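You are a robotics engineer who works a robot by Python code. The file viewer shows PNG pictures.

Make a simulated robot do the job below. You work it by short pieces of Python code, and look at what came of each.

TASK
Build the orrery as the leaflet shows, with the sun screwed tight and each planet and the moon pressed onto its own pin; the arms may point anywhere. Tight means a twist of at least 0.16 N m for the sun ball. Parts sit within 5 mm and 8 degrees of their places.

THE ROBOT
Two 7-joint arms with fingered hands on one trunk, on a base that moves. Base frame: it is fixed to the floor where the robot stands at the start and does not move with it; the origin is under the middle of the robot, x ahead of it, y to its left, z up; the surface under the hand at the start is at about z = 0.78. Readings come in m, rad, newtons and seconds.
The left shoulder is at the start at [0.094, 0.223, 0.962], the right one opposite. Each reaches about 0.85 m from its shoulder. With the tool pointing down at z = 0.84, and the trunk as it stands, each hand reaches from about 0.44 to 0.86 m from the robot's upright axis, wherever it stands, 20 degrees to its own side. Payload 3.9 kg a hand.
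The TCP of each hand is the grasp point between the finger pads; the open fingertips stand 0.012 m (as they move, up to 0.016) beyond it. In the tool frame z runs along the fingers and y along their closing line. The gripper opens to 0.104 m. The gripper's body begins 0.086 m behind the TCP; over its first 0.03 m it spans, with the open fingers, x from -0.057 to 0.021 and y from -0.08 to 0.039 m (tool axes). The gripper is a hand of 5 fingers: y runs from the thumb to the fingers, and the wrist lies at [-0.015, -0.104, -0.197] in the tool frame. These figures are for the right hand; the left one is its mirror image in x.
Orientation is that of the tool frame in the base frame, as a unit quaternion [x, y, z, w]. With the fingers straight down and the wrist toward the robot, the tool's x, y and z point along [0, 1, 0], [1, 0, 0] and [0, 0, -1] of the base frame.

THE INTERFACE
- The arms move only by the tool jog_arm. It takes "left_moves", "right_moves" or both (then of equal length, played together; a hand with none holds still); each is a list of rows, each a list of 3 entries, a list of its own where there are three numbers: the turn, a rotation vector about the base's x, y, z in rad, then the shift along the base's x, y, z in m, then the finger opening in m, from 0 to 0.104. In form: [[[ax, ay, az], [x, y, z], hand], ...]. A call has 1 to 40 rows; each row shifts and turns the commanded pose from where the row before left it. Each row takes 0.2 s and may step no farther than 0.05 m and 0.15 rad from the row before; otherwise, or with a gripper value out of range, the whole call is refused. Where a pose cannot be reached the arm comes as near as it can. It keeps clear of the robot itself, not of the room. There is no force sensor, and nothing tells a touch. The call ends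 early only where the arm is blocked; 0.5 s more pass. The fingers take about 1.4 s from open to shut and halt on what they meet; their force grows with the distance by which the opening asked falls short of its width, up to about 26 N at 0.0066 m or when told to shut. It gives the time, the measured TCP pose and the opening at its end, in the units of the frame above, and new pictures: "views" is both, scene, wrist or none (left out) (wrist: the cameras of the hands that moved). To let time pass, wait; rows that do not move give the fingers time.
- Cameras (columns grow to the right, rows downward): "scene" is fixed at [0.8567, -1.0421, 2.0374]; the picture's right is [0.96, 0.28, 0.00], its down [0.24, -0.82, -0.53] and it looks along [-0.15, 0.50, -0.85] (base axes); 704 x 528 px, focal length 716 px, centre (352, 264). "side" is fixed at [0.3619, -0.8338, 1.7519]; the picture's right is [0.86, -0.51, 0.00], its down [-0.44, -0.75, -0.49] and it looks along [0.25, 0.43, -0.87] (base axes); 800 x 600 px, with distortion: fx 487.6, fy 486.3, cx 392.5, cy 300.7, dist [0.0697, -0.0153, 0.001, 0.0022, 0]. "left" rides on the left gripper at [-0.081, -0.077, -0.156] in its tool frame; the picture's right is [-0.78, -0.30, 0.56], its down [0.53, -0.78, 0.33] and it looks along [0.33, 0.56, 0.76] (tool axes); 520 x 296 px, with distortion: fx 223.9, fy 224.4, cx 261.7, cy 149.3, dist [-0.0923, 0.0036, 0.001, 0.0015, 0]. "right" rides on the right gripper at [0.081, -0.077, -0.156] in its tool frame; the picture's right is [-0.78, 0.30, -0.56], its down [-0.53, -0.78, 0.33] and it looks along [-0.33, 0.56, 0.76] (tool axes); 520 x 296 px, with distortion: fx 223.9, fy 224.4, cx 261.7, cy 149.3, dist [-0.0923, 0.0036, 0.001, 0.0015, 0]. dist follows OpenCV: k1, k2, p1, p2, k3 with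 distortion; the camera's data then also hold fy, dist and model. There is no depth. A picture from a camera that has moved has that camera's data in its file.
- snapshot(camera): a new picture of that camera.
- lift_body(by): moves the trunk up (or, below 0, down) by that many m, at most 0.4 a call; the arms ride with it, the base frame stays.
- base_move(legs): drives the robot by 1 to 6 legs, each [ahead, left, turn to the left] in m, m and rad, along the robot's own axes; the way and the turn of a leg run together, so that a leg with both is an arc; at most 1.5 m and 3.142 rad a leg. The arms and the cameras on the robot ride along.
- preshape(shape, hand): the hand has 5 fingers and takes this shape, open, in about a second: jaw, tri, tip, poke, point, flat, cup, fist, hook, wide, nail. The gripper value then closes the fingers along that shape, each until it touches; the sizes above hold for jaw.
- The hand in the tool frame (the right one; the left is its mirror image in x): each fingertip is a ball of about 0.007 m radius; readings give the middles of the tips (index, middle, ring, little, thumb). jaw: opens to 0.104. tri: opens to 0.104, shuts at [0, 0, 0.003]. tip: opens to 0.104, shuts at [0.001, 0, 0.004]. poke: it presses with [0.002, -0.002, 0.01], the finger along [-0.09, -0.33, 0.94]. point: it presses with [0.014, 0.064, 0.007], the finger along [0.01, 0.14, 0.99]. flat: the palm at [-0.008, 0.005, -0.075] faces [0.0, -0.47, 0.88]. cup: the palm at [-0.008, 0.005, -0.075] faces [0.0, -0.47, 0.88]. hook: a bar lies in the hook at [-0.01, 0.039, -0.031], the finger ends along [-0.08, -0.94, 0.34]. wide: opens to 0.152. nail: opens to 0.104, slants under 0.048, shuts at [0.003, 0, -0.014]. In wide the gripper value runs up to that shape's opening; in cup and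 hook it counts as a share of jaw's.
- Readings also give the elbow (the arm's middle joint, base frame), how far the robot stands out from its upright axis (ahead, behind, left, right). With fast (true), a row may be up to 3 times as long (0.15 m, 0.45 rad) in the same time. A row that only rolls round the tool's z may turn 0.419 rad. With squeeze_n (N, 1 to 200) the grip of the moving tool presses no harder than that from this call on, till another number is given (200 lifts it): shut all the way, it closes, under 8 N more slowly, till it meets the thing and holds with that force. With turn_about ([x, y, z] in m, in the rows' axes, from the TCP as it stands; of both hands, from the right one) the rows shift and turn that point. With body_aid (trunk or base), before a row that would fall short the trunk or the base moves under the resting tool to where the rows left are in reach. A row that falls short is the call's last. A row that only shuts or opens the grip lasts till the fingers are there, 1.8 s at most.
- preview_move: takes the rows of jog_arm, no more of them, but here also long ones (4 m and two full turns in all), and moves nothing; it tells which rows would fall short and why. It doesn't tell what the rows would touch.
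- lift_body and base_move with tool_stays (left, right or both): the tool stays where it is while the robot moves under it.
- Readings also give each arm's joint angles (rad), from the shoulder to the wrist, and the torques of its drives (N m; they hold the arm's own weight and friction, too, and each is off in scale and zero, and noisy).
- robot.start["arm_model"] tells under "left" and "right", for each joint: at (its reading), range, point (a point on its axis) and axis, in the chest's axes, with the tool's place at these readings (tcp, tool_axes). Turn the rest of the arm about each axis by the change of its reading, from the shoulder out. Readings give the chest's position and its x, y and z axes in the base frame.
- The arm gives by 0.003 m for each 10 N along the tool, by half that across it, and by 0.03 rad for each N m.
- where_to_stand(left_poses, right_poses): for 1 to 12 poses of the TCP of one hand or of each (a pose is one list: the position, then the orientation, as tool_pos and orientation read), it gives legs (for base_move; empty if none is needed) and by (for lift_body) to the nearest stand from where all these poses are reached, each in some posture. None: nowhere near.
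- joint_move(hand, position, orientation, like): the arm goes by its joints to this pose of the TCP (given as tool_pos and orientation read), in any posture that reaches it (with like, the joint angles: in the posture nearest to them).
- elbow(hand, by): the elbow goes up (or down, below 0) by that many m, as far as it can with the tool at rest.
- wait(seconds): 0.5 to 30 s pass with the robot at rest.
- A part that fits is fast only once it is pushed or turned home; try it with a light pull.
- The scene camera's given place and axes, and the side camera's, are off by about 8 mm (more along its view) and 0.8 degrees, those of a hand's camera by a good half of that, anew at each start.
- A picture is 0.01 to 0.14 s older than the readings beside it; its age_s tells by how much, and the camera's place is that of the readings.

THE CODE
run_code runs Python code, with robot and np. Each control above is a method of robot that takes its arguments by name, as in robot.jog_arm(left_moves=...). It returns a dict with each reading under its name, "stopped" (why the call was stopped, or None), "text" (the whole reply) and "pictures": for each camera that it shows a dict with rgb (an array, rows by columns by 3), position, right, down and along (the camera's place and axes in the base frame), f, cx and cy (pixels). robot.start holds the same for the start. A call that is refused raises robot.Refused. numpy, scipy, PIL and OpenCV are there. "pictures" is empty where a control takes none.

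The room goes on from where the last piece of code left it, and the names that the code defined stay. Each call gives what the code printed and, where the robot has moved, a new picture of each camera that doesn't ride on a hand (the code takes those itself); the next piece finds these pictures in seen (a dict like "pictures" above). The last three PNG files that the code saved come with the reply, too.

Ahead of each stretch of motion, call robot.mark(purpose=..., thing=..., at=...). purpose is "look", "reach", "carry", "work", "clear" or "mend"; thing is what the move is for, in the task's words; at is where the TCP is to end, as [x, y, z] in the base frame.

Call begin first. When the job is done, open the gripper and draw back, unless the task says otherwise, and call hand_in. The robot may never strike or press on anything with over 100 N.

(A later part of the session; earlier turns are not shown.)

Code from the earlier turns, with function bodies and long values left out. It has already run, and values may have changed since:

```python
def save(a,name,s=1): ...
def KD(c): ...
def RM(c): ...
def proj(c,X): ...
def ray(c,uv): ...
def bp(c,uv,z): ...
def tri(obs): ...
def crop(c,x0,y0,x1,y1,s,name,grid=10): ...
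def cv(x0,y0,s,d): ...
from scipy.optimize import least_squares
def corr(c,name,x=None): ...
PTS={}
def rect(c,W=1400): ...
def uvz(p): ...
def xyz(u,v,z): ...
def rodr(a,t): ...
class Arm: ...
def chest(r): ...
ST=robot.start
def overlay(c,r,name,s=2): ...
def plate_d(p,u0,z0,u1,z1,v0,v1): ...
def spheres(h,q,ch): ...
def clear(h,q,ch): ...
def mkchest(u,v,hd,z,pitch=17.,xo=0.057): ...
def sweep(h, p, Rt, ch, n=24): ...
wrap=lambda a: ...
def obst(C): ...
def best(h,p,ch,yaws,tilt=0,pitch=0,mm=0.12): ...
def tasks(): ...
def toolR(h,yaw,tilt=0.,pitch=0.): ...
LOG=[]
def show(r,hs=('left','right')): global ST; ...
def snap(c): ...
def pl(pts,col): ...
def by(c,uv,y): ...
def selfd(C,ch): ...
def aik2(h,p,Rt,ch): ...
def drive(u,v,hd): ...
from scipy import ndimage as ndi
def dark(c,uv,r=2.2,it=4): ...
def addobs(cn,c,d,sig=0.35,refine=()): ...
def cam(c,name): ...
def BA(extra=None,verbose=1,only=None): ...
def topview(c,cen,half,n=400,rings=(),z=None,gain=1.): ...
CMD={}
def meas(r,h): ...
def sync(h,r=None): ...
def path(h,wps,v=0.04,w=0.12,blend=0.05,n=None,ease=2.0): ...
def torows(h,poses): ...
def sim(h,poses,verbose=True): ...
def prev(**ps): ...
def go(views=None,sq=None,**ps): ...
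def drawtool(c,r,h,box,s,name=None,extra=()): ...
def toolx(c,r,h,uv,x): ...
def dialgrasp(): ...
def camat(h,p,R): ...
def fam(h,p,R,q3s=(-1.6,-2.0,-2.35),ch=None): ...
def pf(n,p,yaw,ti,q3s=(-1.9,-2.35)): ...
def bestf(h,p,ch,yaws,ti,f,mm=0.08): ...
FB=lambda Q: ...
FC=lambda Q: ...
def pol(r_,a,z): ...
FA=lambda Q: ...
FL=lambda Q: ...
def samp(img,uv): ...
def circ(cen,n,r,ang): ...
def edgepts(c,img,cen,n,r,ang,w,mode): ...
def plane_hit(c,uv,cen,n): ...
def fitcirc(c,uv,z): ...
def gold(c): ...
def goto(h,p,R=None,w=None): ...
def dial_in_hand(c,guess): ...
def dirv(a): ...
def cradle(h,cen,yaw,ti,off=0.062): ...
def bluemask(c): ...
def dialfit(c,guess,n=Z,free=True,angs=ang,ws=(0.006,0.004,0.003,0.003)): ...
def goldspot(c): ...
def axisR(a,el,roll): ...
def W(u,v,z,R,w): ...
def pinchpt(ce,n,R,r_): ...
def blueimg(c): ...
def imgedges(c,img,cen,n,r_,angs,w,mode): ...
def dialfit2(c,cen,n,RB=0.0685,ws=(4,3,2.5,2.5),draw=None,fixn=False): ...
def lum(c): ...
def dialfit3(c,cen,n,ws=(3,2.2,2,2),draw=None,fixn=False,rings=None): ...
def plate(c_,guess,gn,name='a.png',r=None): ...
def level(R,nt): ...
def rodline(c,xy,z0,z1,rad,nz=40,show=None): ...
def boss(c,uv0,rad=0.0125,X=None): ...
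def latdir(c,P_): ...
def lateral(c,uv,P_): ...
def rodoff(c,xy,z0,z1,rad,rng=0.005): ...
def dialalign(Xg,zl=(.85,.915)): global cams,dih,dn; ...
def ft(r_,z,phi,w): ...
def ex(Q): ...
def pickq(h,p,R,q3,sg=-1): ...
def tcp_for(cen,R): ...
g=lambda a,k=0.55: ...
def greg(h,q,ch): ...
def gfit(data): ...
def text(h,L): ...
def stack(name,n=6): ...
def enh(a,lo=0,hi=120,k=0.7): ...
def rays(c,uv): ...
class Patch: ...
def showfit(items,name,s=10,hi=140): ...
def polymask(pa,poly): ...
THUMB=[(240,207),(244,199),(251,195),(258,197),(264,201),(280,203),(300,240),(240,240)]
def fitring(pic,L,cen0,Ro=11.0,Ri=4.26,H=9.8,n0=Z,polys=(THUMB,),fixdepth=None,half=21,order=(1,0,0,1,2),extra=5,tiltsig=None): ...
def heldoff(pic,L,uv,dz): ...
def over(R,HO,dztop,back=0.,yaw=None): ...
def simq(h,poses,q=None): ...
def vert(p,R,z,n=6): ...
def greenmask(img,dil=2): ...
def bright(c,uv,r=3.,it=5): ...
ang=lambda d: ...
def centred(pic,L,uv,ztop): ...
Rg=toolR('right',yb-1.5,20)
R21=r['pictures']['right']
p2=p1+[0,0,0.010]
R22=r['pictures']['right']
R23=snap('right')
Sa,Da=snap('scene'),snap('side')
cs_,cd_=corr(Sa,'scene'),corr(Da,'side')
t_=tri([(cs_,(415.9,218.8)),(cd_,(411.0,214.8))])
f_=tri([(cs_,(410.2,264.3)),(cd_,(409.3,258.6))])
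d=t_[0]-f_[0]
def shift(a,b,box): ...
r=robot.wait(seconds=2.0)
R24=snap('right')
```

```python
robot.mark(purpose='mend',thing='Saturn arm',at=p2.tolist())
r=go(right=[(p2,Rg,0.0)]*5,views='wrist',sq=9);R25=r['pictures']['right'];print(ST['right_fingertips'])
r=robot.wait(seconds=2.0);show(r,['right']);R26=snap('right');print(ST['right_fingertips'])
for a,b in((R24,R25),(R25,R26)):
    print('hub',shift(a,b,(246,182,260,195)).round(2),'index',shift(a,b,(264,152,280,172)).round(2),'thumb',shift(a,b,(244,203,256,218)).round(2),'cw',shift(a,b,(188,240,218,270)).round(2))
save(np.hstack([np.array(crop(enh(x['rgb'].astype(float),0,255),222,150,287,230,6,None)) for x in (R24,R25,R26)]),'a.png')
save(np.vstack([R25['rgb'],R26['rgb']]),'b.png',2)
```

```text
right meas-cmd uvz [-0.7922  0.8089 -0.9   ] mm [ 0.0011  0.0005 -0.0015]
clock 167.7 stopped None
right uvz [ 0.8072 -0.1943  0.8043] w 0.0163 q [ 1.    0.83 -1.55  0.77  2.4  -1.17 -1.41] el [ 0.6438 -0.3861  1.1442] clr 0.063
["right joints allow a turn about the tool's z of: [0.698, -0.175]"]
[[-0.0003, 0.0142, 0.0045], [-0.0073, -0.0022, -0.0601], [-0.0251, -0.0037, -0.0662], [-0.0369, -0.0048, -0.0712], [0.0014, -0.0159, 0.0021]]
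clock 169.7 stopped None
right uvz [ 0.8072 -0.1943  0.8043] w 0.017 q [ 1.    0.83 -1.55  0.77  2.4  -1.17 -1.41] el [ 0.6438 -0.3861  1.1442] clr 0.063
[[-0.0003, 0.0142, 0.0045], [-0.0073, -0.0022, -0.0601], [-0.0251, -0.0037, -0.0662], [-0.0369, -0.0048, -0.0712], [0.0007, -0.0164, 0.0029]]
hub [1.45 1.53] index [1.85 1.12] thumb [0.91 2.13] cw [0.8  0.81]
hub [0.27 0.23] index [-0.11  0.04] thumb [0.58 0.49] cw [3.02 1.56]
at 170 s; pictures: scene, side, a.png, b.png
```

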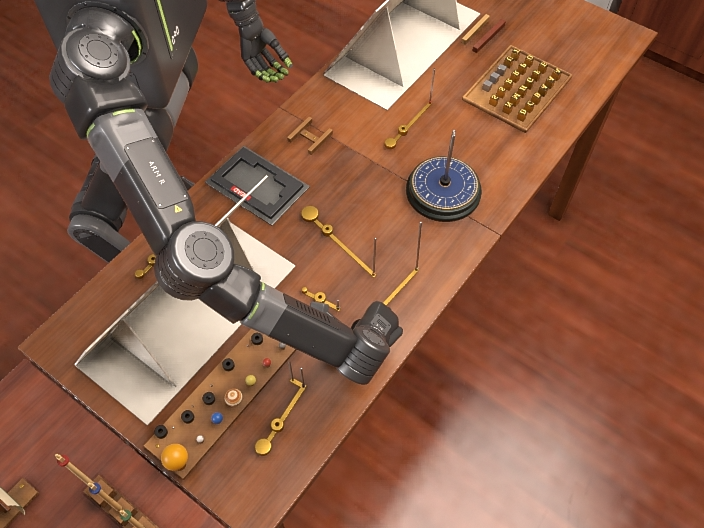

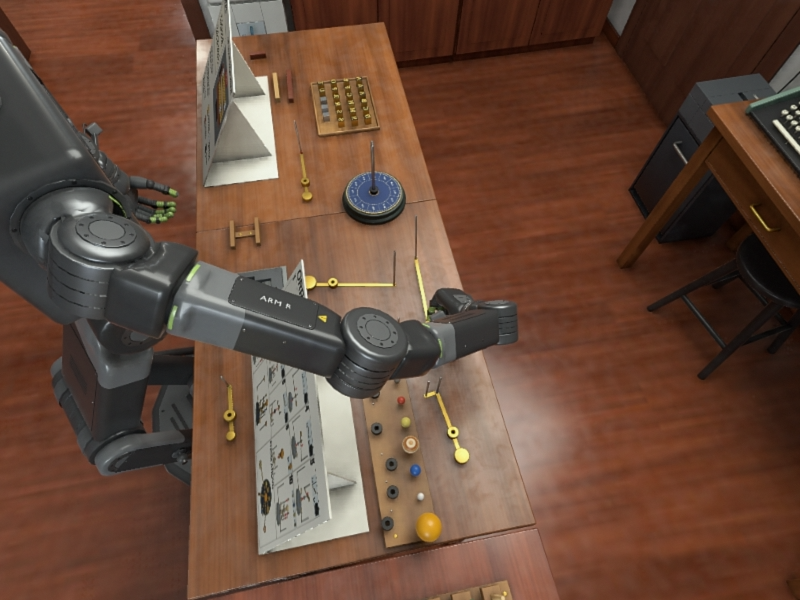

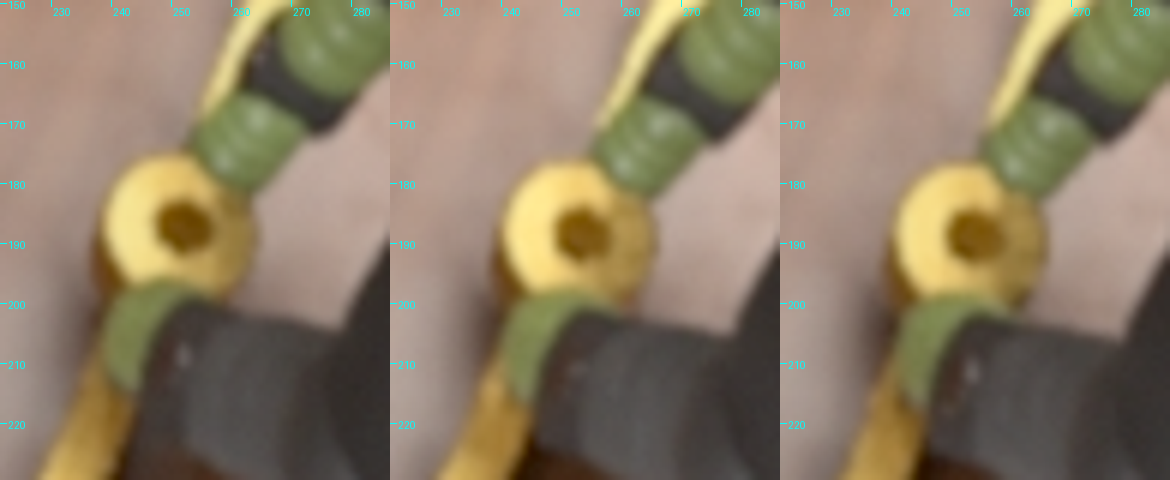

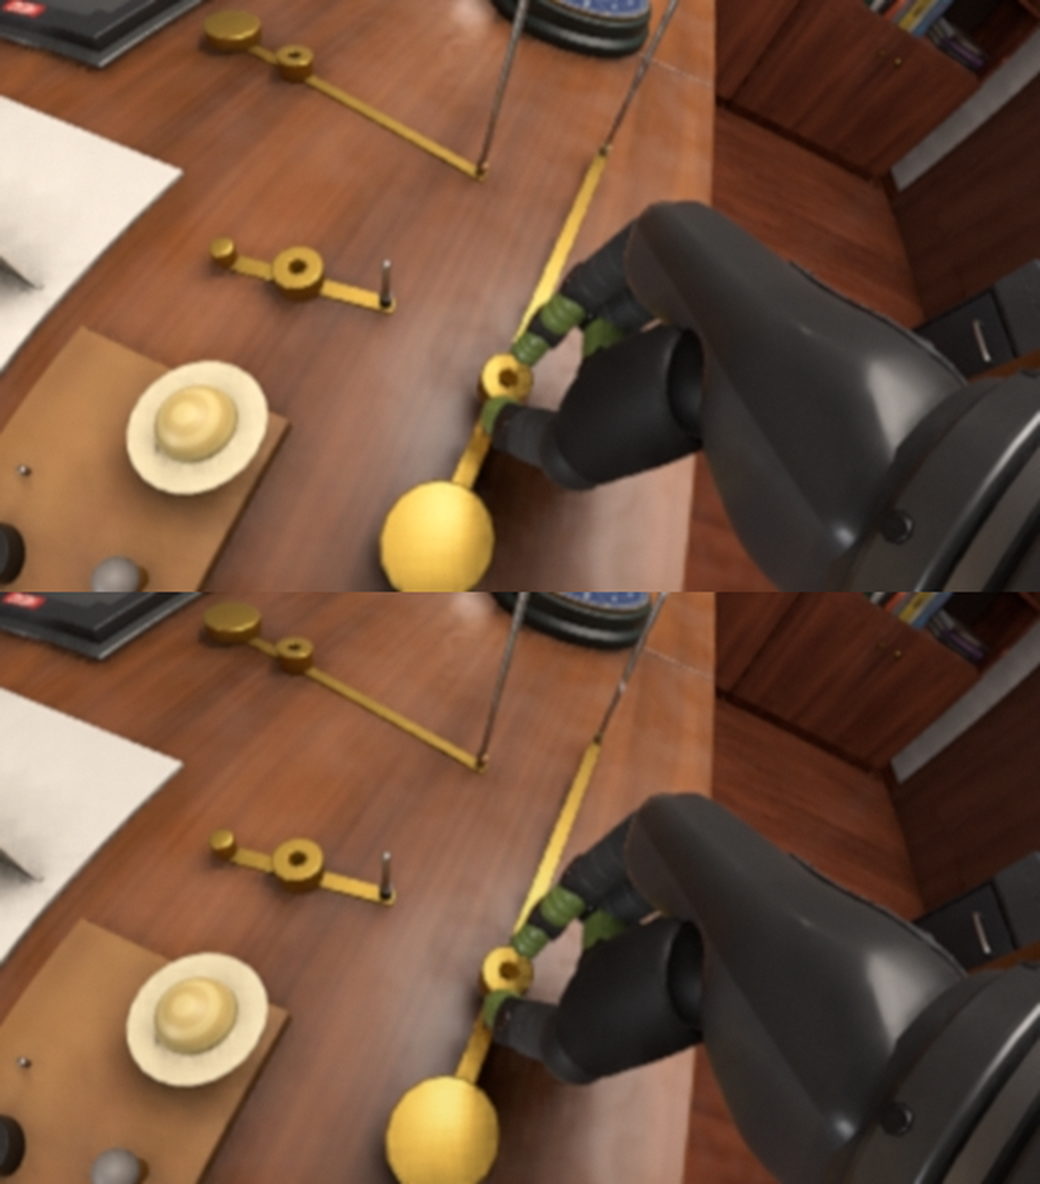

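```python
Sa,Da=seen['scene'],seen['side']
def pinfit(cams,foot0,tip0,L=None):
    """refine a pin's foot and tip (3D) from several cameras: bright tip dot and dark shaft line"""
    pass
i1=crop(Sa,390,212,440,278,12,None,grid=5);i2=crop(Da,395,205,440,271,12,None,grid=5);i3=crop(R26['rgb'],280,30,330,96,12,None,grid=5)
save(np.hstack([np.array(i1),np.array(i2),np.array(i3)]),'b.png')
```

```text
at 170 s; pictures: b.png
```

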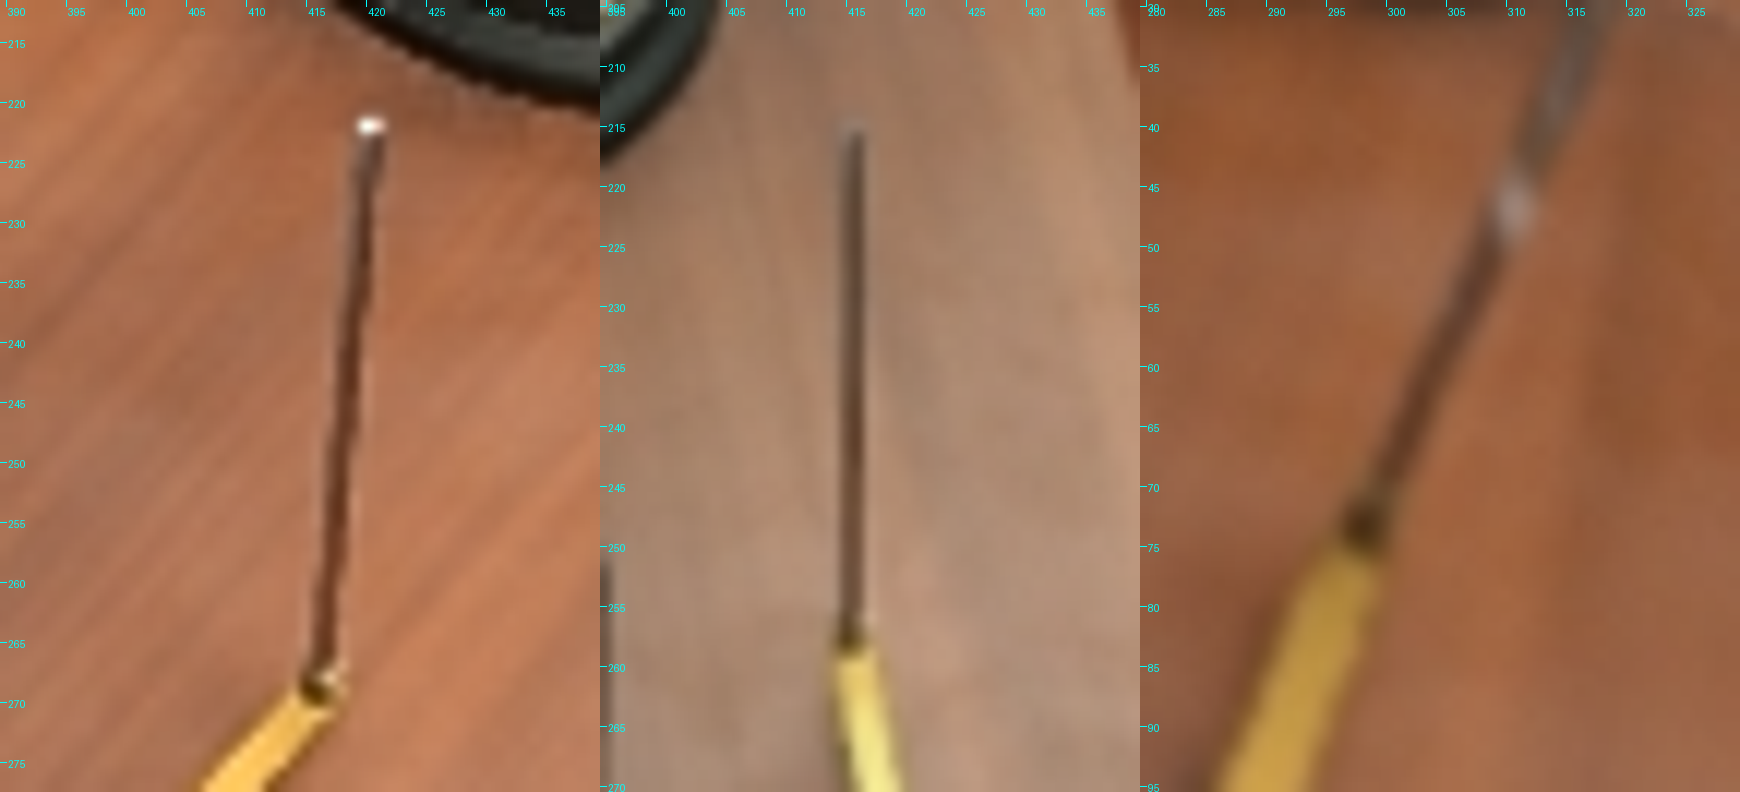

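```python
cs_,cd_=corr(Sa,'scene'),corr(Da,'side')
t_=tri([(cs_,(420.3,221.9)),(cd_,(415.7,214.8))]);f_=tri([(cs_,(415.8,269.0)),(cd_,(415.3,258.0)),(corr(R26,'right'),(298.1,73.6))])
print(uvz(t_[0]),t_[1:],uvz(f_[0]),f_[1:]);d=t_[0]-f_[0];print(np.linalg.norm(d),np.degrees(uvz(d)[:2]/np.linalg.norm(d)))
```

```text
[ 0.8061 -0.0071  0.9454] ([array([ 0., -0.]), array([0., 0.])],) [ 0.8127 -0.0116  0.7916] ([array([-0.3, -0.6]), array([ 0.3, -0.1]), array([-0.1,  0.8])],)
0.15398224147687184 [-2.4551  1.6433]
at 170 s; pictures: none, as the robot has not moved
```

```python
HO=heldoff(R26,ST,(253.8,188.6),-0.003);print(HO)
Rp=toolR('right',70,20);pa_=over(Rp,HO,0.023,0.020)
ps=path('right',[(CMD['right'][0]+xyz(-0.003,0.01,0.09),None,None),(xyz(0.785,-0.03,1.0),toolR('right',82,20),None),(xyz(0.772,0.13,1.008),toolR('right',72,20),None),(pa_,Rp,None)],v=0.026,w=0.06,blend=0.08,ease=4)
Q,cl=simq('right',ps+vert(over(Rp,HO,0.017),Rp,0.84));print(len(ps),cl.min(),Q[len(ps)-1].round(2),Q[-1].round(2),Q[:,3].min())
robot.mark(purpose='carry',thing='Saturn arm',at=pa_.tolist())
r=go(right=ps,views='wrist')
R27=r['pictures']['right'];c=corr(R27,'right')
print(proj(c,[PTS['ptop'],PTS['dialc']]),ST['right_fingertips'])
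crop(enh(R27['rgb'].astype(float),0,255),190,150,300,280,8,'a.png')
save(R27['rgb'],'b.png',2)
```

```text
[0.0017 0.0015 0.0038]
23 0.05916636272632902 [ 1.49  0.33 -1.73  1.04  2.04 -0.75 -0.14] [ 1.17  0.17 -1.67  0.72  2.07 -0.63 -0.45] 0.7177740109440253
right meas-cmd uvz [ 0.062   0.4189 -2.1731] mm [-0.0044 -0.0006  0.0032]
clock 175.4 stopped None
right uvz [0.7671 0.1848 0.9991] w 0.0173 q [ 1.49  0.34 -1.74  1.04  2.04 -0.74 -0.14] el [ 0.6811 -0.2097  1.2445] clr 0.147
["right joints allow a turn about the tool's z of: [1.92, -0.698]"]
[[228.7995 188.4507]
 [214.5918 225.6388]] [[-0.0003, 0.0142, 0.0045], [-0.0073, -0.0022, -0.0601], [-0.0251, -0.0037, -0.0662], [-0.0369, -0.0048, -0.0712], [0.0001, -0.0161, 0.0022]]
at 175 s; pictures: scene, side, a.png, b.png
```

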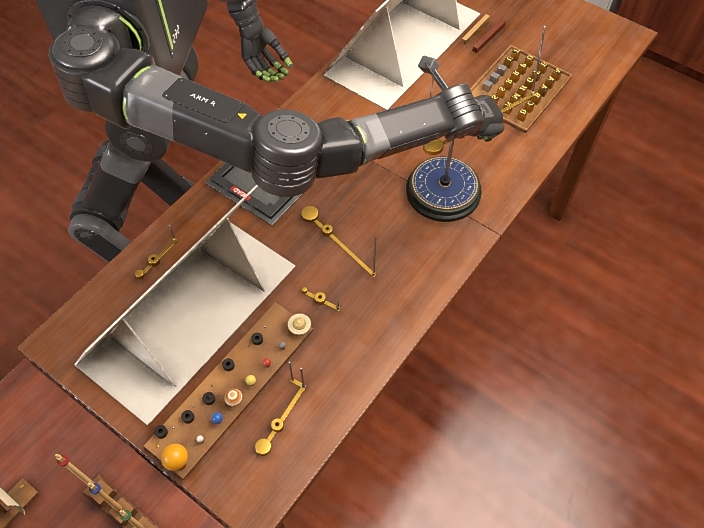

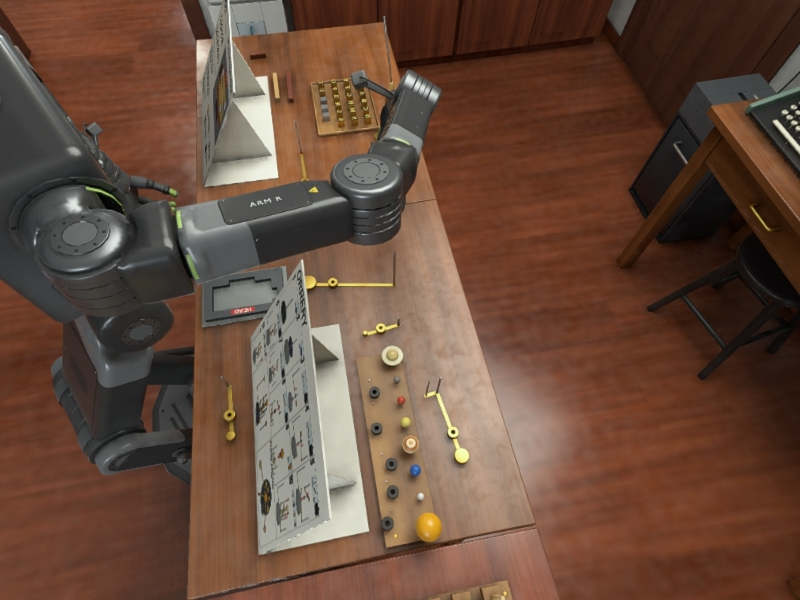

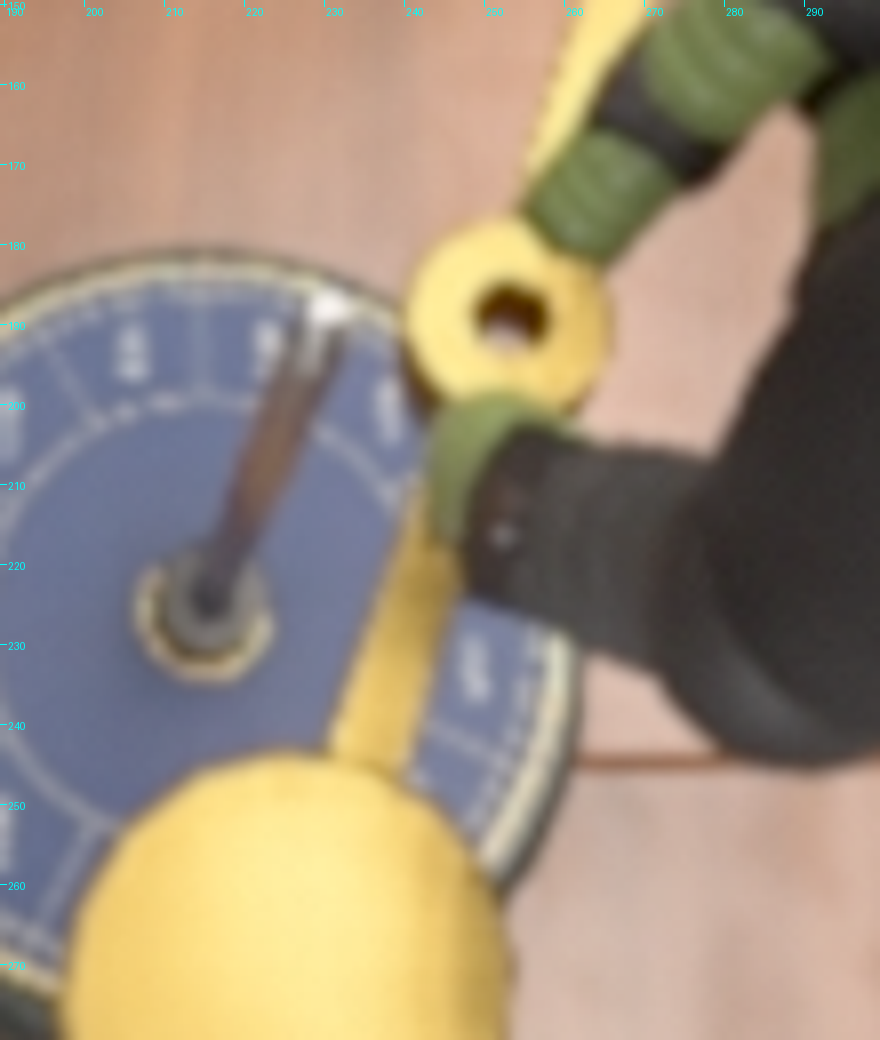

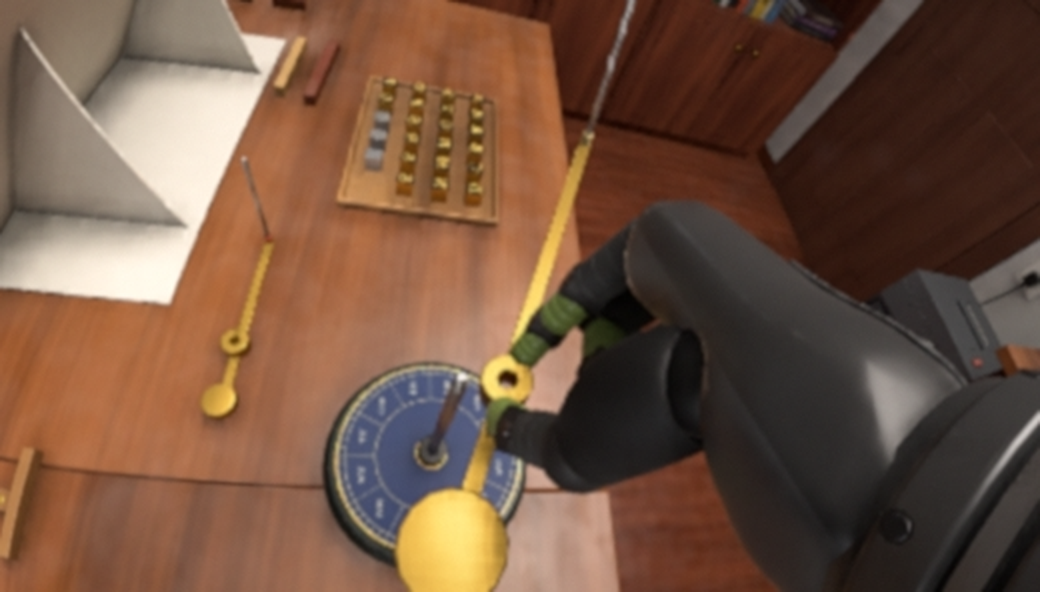

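```python
Sa,Da=seen['scene'],seen['side'];cs_,cd_=corr(Sa,'scene'),corr(Da,'side')
p,R=meas(ST,'right')
ce,n,it=fitring(R27,ST,p+R@HO,H=15,polys=(THUMB,[(254,177),(256,168),(263,160),(280,166),(268,180),(265,184),(259,182)],[(230,170),(241,170),(241,215),(230,215)],[(252,176),(256,160),(264,160)]),fixdepth=20)
showfit([it],'a.png',hi=255)
print(bright(c,(230.3,187.6)))
i1=crop(Sa,515,20,565,100,10,None,grid=5);i2=crop(Da,370,10,420,90,10,None,grid=5);i3=crop(R27['rgb'],280,0,330,80,10,None,grid=5)
save(np.hstack([np.array(i1),np.array(i2),np.array(i3)]),'b.png')
```

```text
top [0.7657 0.1885 0.9903] tool [-0.61  3.08  9.16] tilt deg uv [-7.7 -0.5] n tool [ 0.453 -0.058 -0.89 ] px [253.55 189.29] rms 8.67
[230.6097 187.8778]
at 175 s; pictures: a.png, b.png
```

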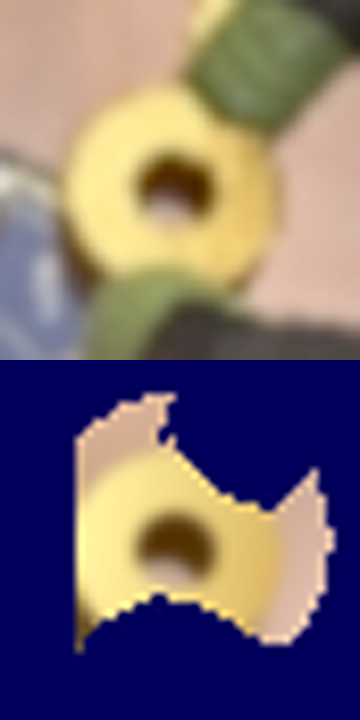

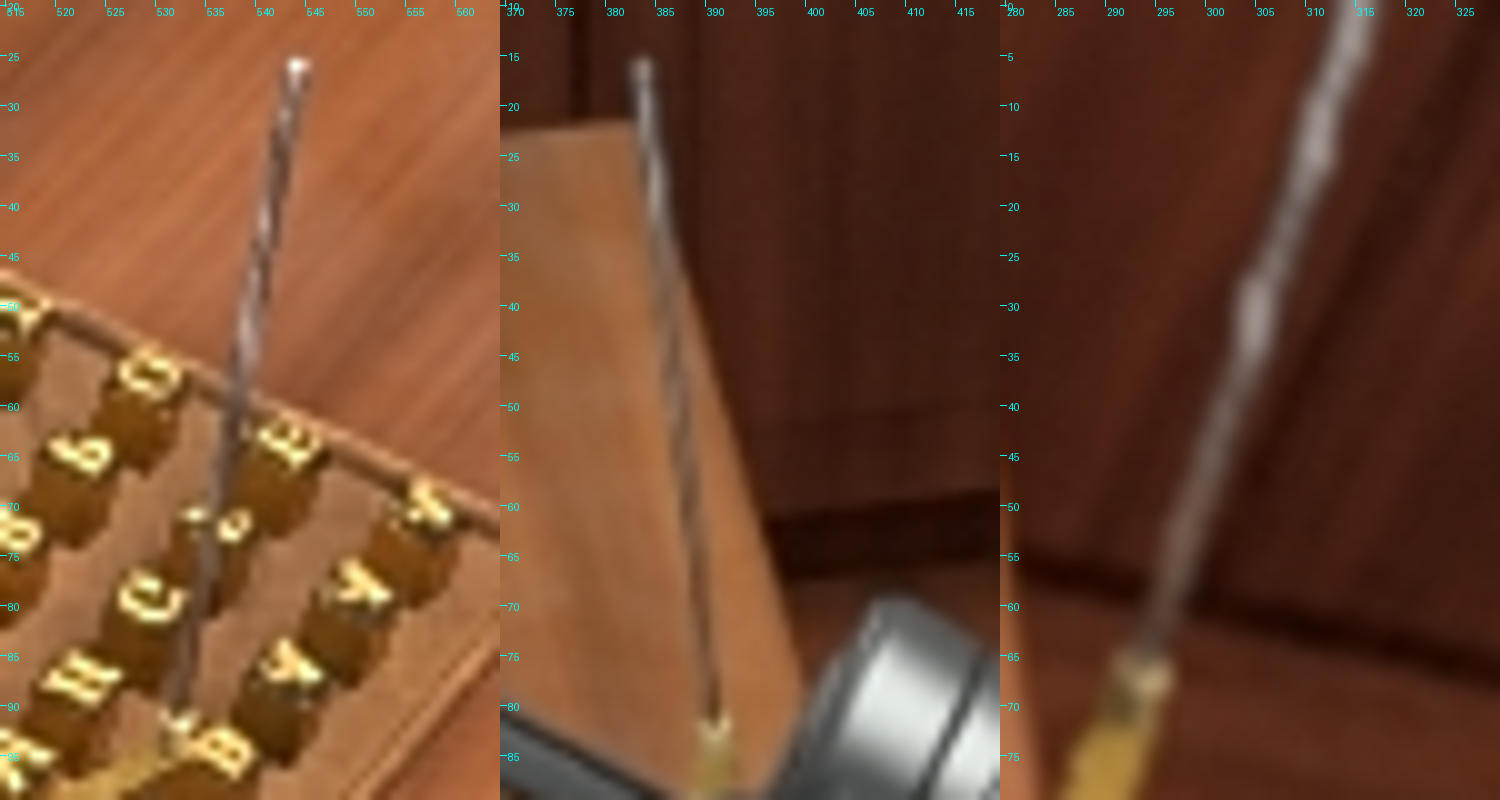

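```python
c=corr(R27,'right')
t_=tri([(cs_,(544.1,26.0)),(cd_,(383.6,16.0))]);f_=tri([(cs_,(532.2,93.0)),(cd_,(391.0,83.5)),(c,(292.8,69))])
print(uvz(t_[0]),t_[1:],uvz(f_[0]),f_[1:]);d=t_[0]-f_[0];print(np.linalg.norm(d),np.degrees(uvz(d)[:2]/np.linalg.norm(d)))
def planeN(c,a,b): n=np.cross(ray(c,a),ray(c,b));return n/np.linalg.norm(n)
Ns=np.array([planeN(cs_,(544.1,26.0),(532.4,90.0)),planeN(cd_,(383.6,16.0),(390.8,80)),planeN(c,(314.6,2),(294.8,63))])
nn=np.linalg.svd(Ns)[2][-1];nn*=np.sign(nn[2]);print('by planes',np.degrees(uvz(nn)[:2]),Ns@nn)
for H in (15,13,12):
    ce,n,it=fitring(R27,ST,p+R@HO,H=H,n0=nn,polys=(THUMB,[(254,177),(256,168),(263,160),(280,166),(268,180),(265,184),(259,182)],[(230,170),(241,170),(241,215),(230,215)],[(252,176),(256,160),(264,160)]),fixdepth=20,tiltsig=200)
```

```text
[0.8059 0.368  1.1408] ([array([ 0. , -0.1]), array([0. , 0.1])],) [0.8225 0.3606 0.9883] ([array([-0.2, -0.3]), array([ 0.5, -0.5]), array([-0.8,  0.9])],)
0.15354728714409283 [-6.1605  2.7645]
by planes [-5.892   2.3787] [-0.  0. -0.]
top [0.7656 0.1884 0.9907] tool [-0.41  2.93  8.74] tilt deg uv [-6.9  0.3] n tool [ 0.446 -0.04  -0.894] px [253.57 189.23] rms 14.16
top [0.7654 0.188  0.9918] tool [0.05 2.43 7.78] tilt deg uv [-5.9  2.4] n tool [ 0.443 -0.    -0.897] px [253.56 189.26] rms 8.54
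top [0.7654 0.188  0.9917] tool [-0.    2.42  7.89] tilt deg uv [-5.9  2.4] n tool [ 0.442  0.001 -0.897] px [253.53 189.32] rms 8.57
at 175 s; pictures: none, as the robot has not moved
```

```python
c=corr(R27,'right')
T=bp(c,(230.45,187.7),0.9762);top=bp(c,(253.5,189.0),0.9955);bot=top-0.015*nn
print(uvz(T),uvz(top),uvz(bot))
aim=bot*0.75+top*0.25;dxy=(T-aim)*[1,1,0];d2=(aim-top)*[1,1,0];print(uvz(dxy),uvz(d2))
p0=CMD['right'][0].copy()
ps=[(p0+dxy*k+[0,0,z],Rp,0) for k,z in((.25,0),(.6,0),(.9,0),(1,0),(1,-.001),(1,-.003),(1,-.006),(1,-.0085))]
robot.mark(purpose='carry',thing='Saturn arm',at=ps[-1][0].tolist())
r=go(right=ps,views='wrist')
R28=r['pictures']['right'];c=corr(R28,'right')
print(proj(c,[T,PTS['dialc']]),ST['right_fingertips'],ST['right_joint torques'])
i1=crop(R27['rgb'],225,160,285,240,10,None);i2=crop(R28['rgb'],225,160,285,240,10,None)
save(np.hstack([np.array(i1),np.array(i2)]),'a.png');save(R28['rgb'],'b.png',2)
```

```text
[0.7474 0.1941 0.9762] [0.7644 0.1868 0.9955] [0.766  0.1862 0.9806]
[-0.0182  0.0078 -0.    ] [ 0.0012 -0.0005 -0.    ]
right meas-cmd uvz [0.1061 1.1554 0.1269] mm [-0.0044 -0.0006  0.0032]
clock 177.4 stopped None
right uvz [0.749  0.1933 0.9929] w 0.0173 q [ 1.49  0.33 -1.76  1.1   2.   -0.7  -0.07] el [ 0.6804 -0.2104  1.2409] clr 0.146
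["right joints allow a turn about the tool's z of: [1.92, -0.698]"]
[[252.9672 194.1122]
 [227.6615 229.9554]] [[-0.0003, 0.0142, 0.0045], [-0.0073, -0.0022, -0.0601], [-0.0251, -0.0037, -0.0662], [-0.0369, -0.0048, -0.0712], [0.0001, -0.0161, 0.0022]] [16.76, -0.84, 11.38, -0.05, 0.49, 0.88, -0.05]
at 177 s; pictures: scene, side, a.png, b.png
```

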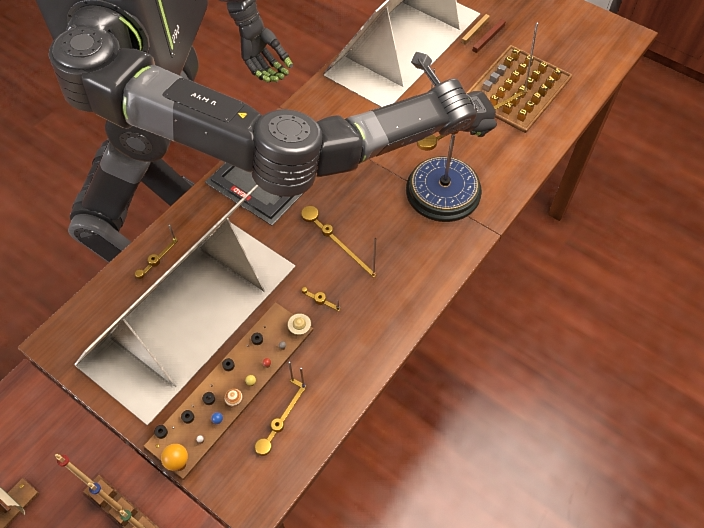

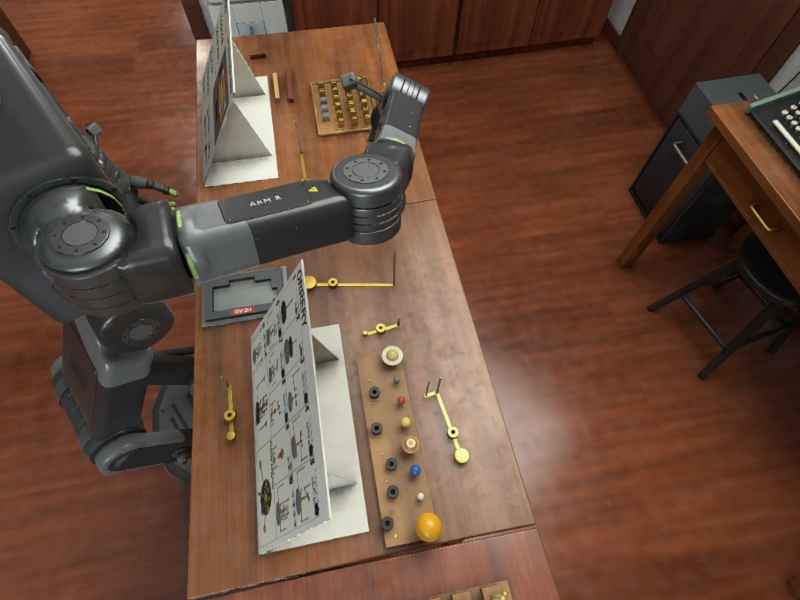

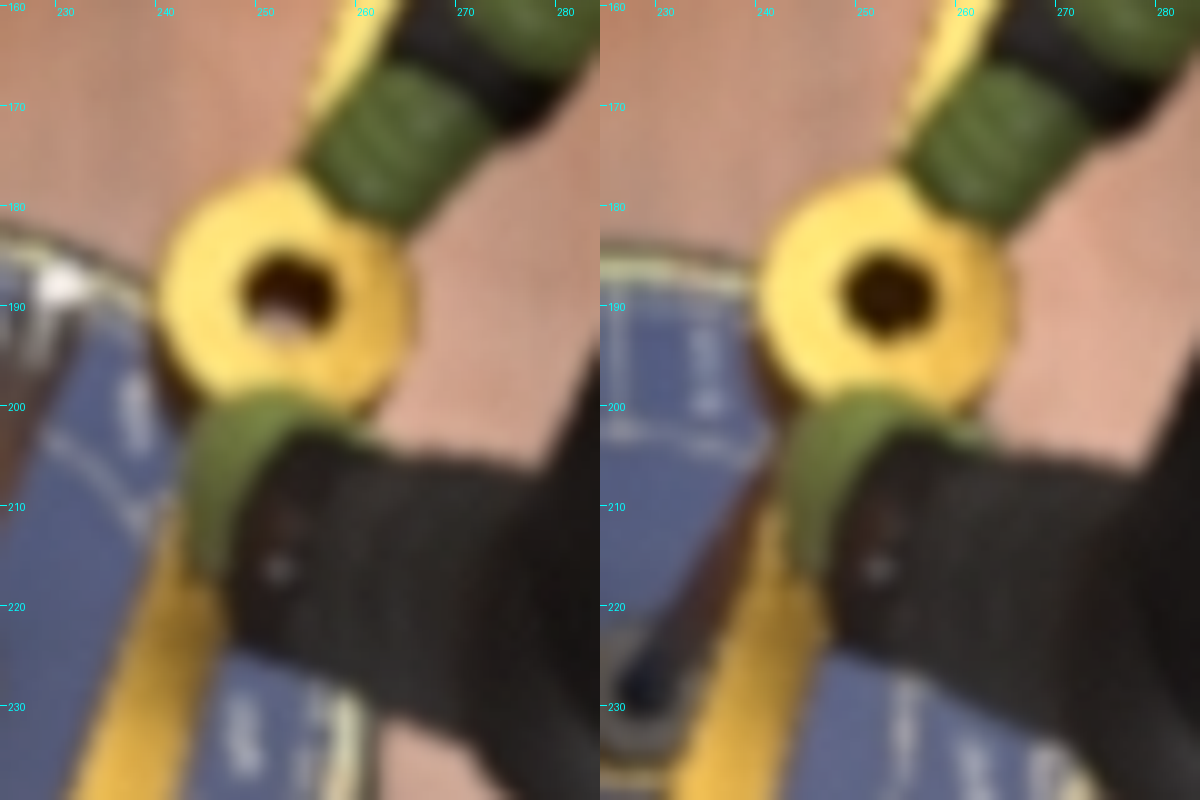

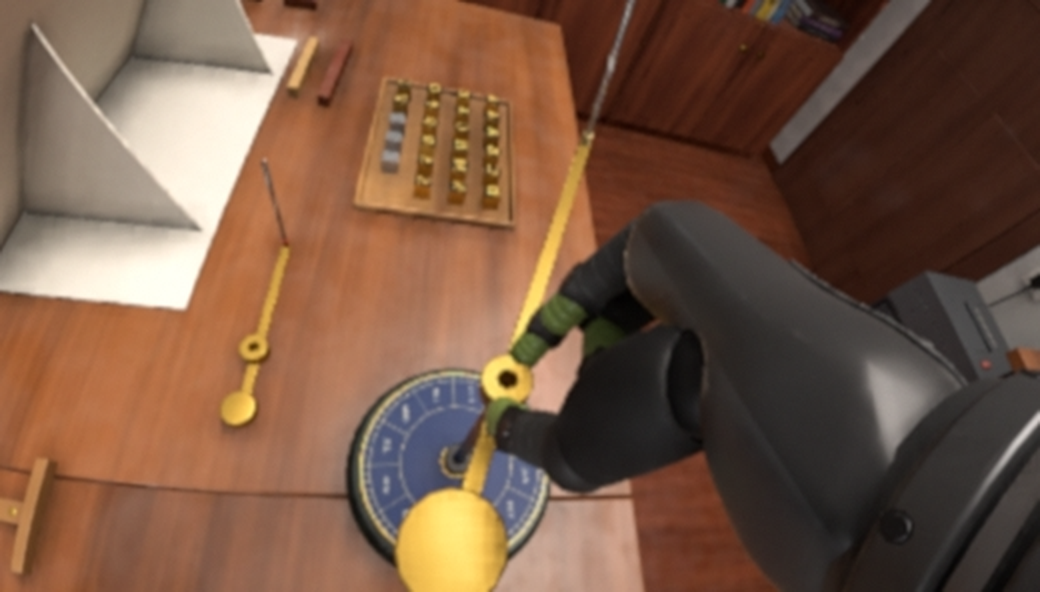

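```python
p0=CMD['right'][0].copy()
ps=[(p0+d2*k+[0,0,z],Rp,0) for k,z in((.1,-.002),(.3,-.005),(.6,-.008),(.9,-.011),(1,-.014))]
robot.mark(purpose='carry',thing='Saturn arm',at=ps[-1][0].tolist())
r=go(right=ps,views='wrist')
R29=r['pictures']['right'];c=corr(R29,'right')
print(proj(c,[T,PTS['dialc']]),ST['right_fingertips'],ST['right_joint torques'])
i1=crop(R28['rgb'],225,160,285,240,10,None);i2=crop(R29['rgb'],225,160,285,240,10,None)
save(np.hstack([np.array(i1),np.array(i2)]),'a.png');save(R29['rgb'],'b.png',2)
```

```text
right meas-cmd uvz [ 1.2999  0.1378 -0.4731] mm [-0.0021 -0.0025  0.0046]
clock 178.7 stopped None
right uvz [0.7513 0.1918 0.9783] w 0.0174 q [ 1.48  0.32 -1.79  1.08  2.03 -0.68 -0.1 ] el [ 0.6822 -0.2051  1.2377] clr 0.140
["right joints allow a turn about the tool's z of: [1.92, -0.698]"]
[[254.8491 187.3632]
 [227.5928 227.5103]] [[-0.0003, 0.0142, 0.0045], [-0.0073, -0.0022, -0.0601], [-0.0251, -0.0037, -0.0662], [-0.0369, -0.0048, -0.0712], [0.0001, -0.0161, 0.0022]] [15.29, 0.21, 9.55, 0.08, 0.29, 0.39, -0.13]
at 179 s; pictures: scene, side, a.png, b.png
```

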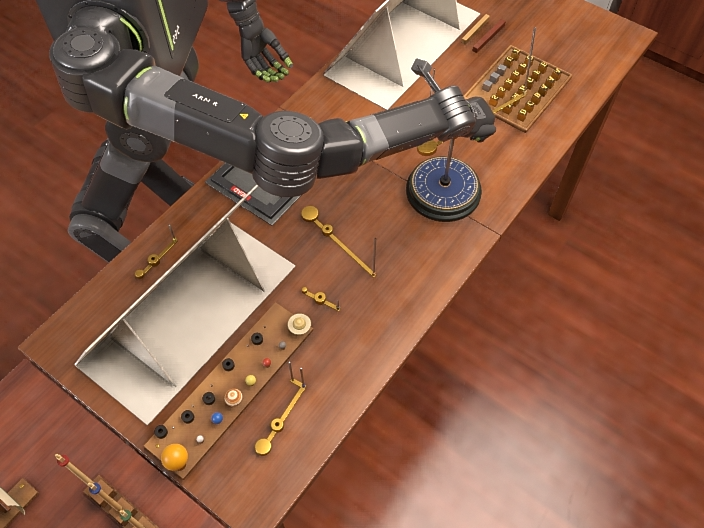

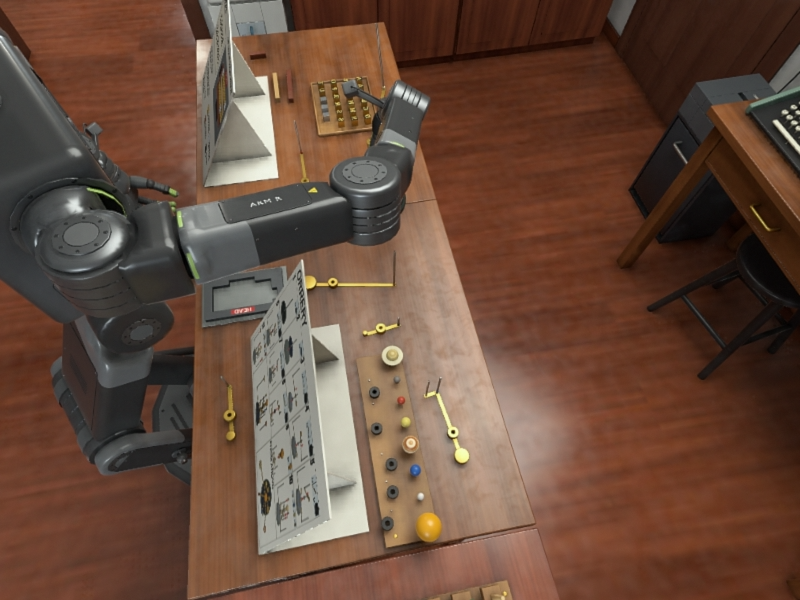

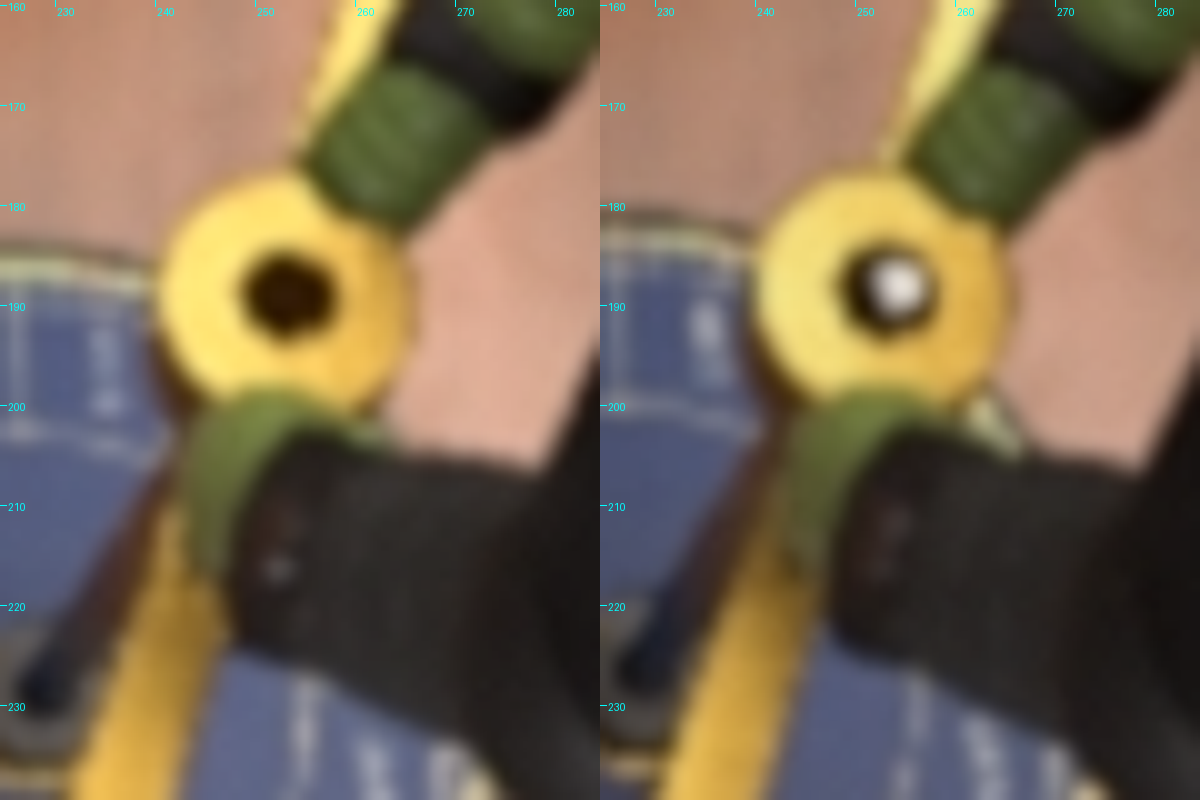

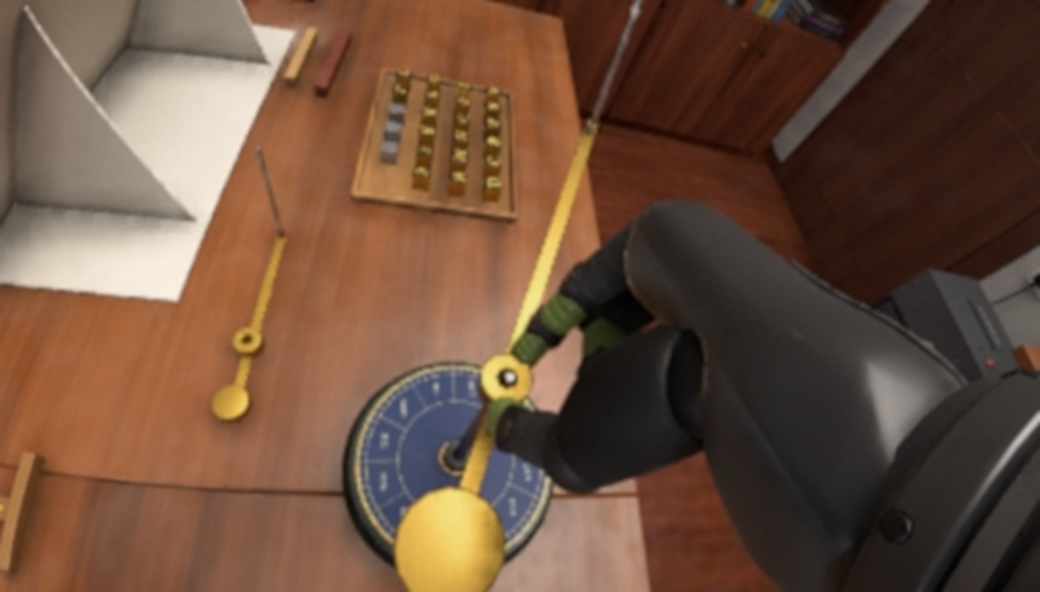

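```python
p,R=meas(ST,'right');zt=p[2]-0.003
e=bp(c,(254.3,188.0),zt+0.001)-bp(c,(253.2,188.4),zt);e[2]=0;print(uvz(e)*1000)
p0=CMD['right'][0]+e
ps=[(p0+[0,0,z],Rp,0) for z in(-.001,-.004,-.008,-.013,-.018)]
robot.mark(purpose='carry',thing='Saturn arm',at=ps[-1][0].tolist())
r=go(right=ps,views='wrist')
R30=r['pictures']['right'];c=corr(R30,'right')
print(proj(c,[T,PTS['dialc']]),ST['right_fingertips'],ST['right_joint torques'])
i1=crop(R29['rgb'],225,160,285,240,10,None);i2=crop(R30['rgb'],225,160,285,240,10,None)
save(np.hstack([np.array(i1),np.array(i2)]),'a.png');save(R30['rgb'],'b.png',2)
```

```text
[0.7093 0.0257 0.    ]
right meas-cmd uvz [ 0.7961 -0.4516 -0.3731] mm [-0.0044 -0.0025  0.0031]
clock 180.3 stopped None
right uvz [0.7515 0.1913 0.9604] w 0.0179 q [ 1.44  0.31 -1.78  1.05  2.02 -0.66 -0.13] el [ 0.678  -0.2018  1.2253] clr 0.132
["right joints allow a turn about the tool's z of: [1.92, -0.698]"]
[[259.3506 179.7485]
 [228.8318 225.5475]] [[-0.0003, 0.0142, 0.0045], [-0.0073, -0.0022, -0.0601], [-0.0251, -0.0037, -0.0662], [-0.0369, -0.0048, -0.0712], [0.0026, -0.0148, 0.0027]] [16.17, -0.92, 9.58, 1.56, 0.88, 0.27, 0.0]
at 180 s; pictures: scene, side, a.png, b.png
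```

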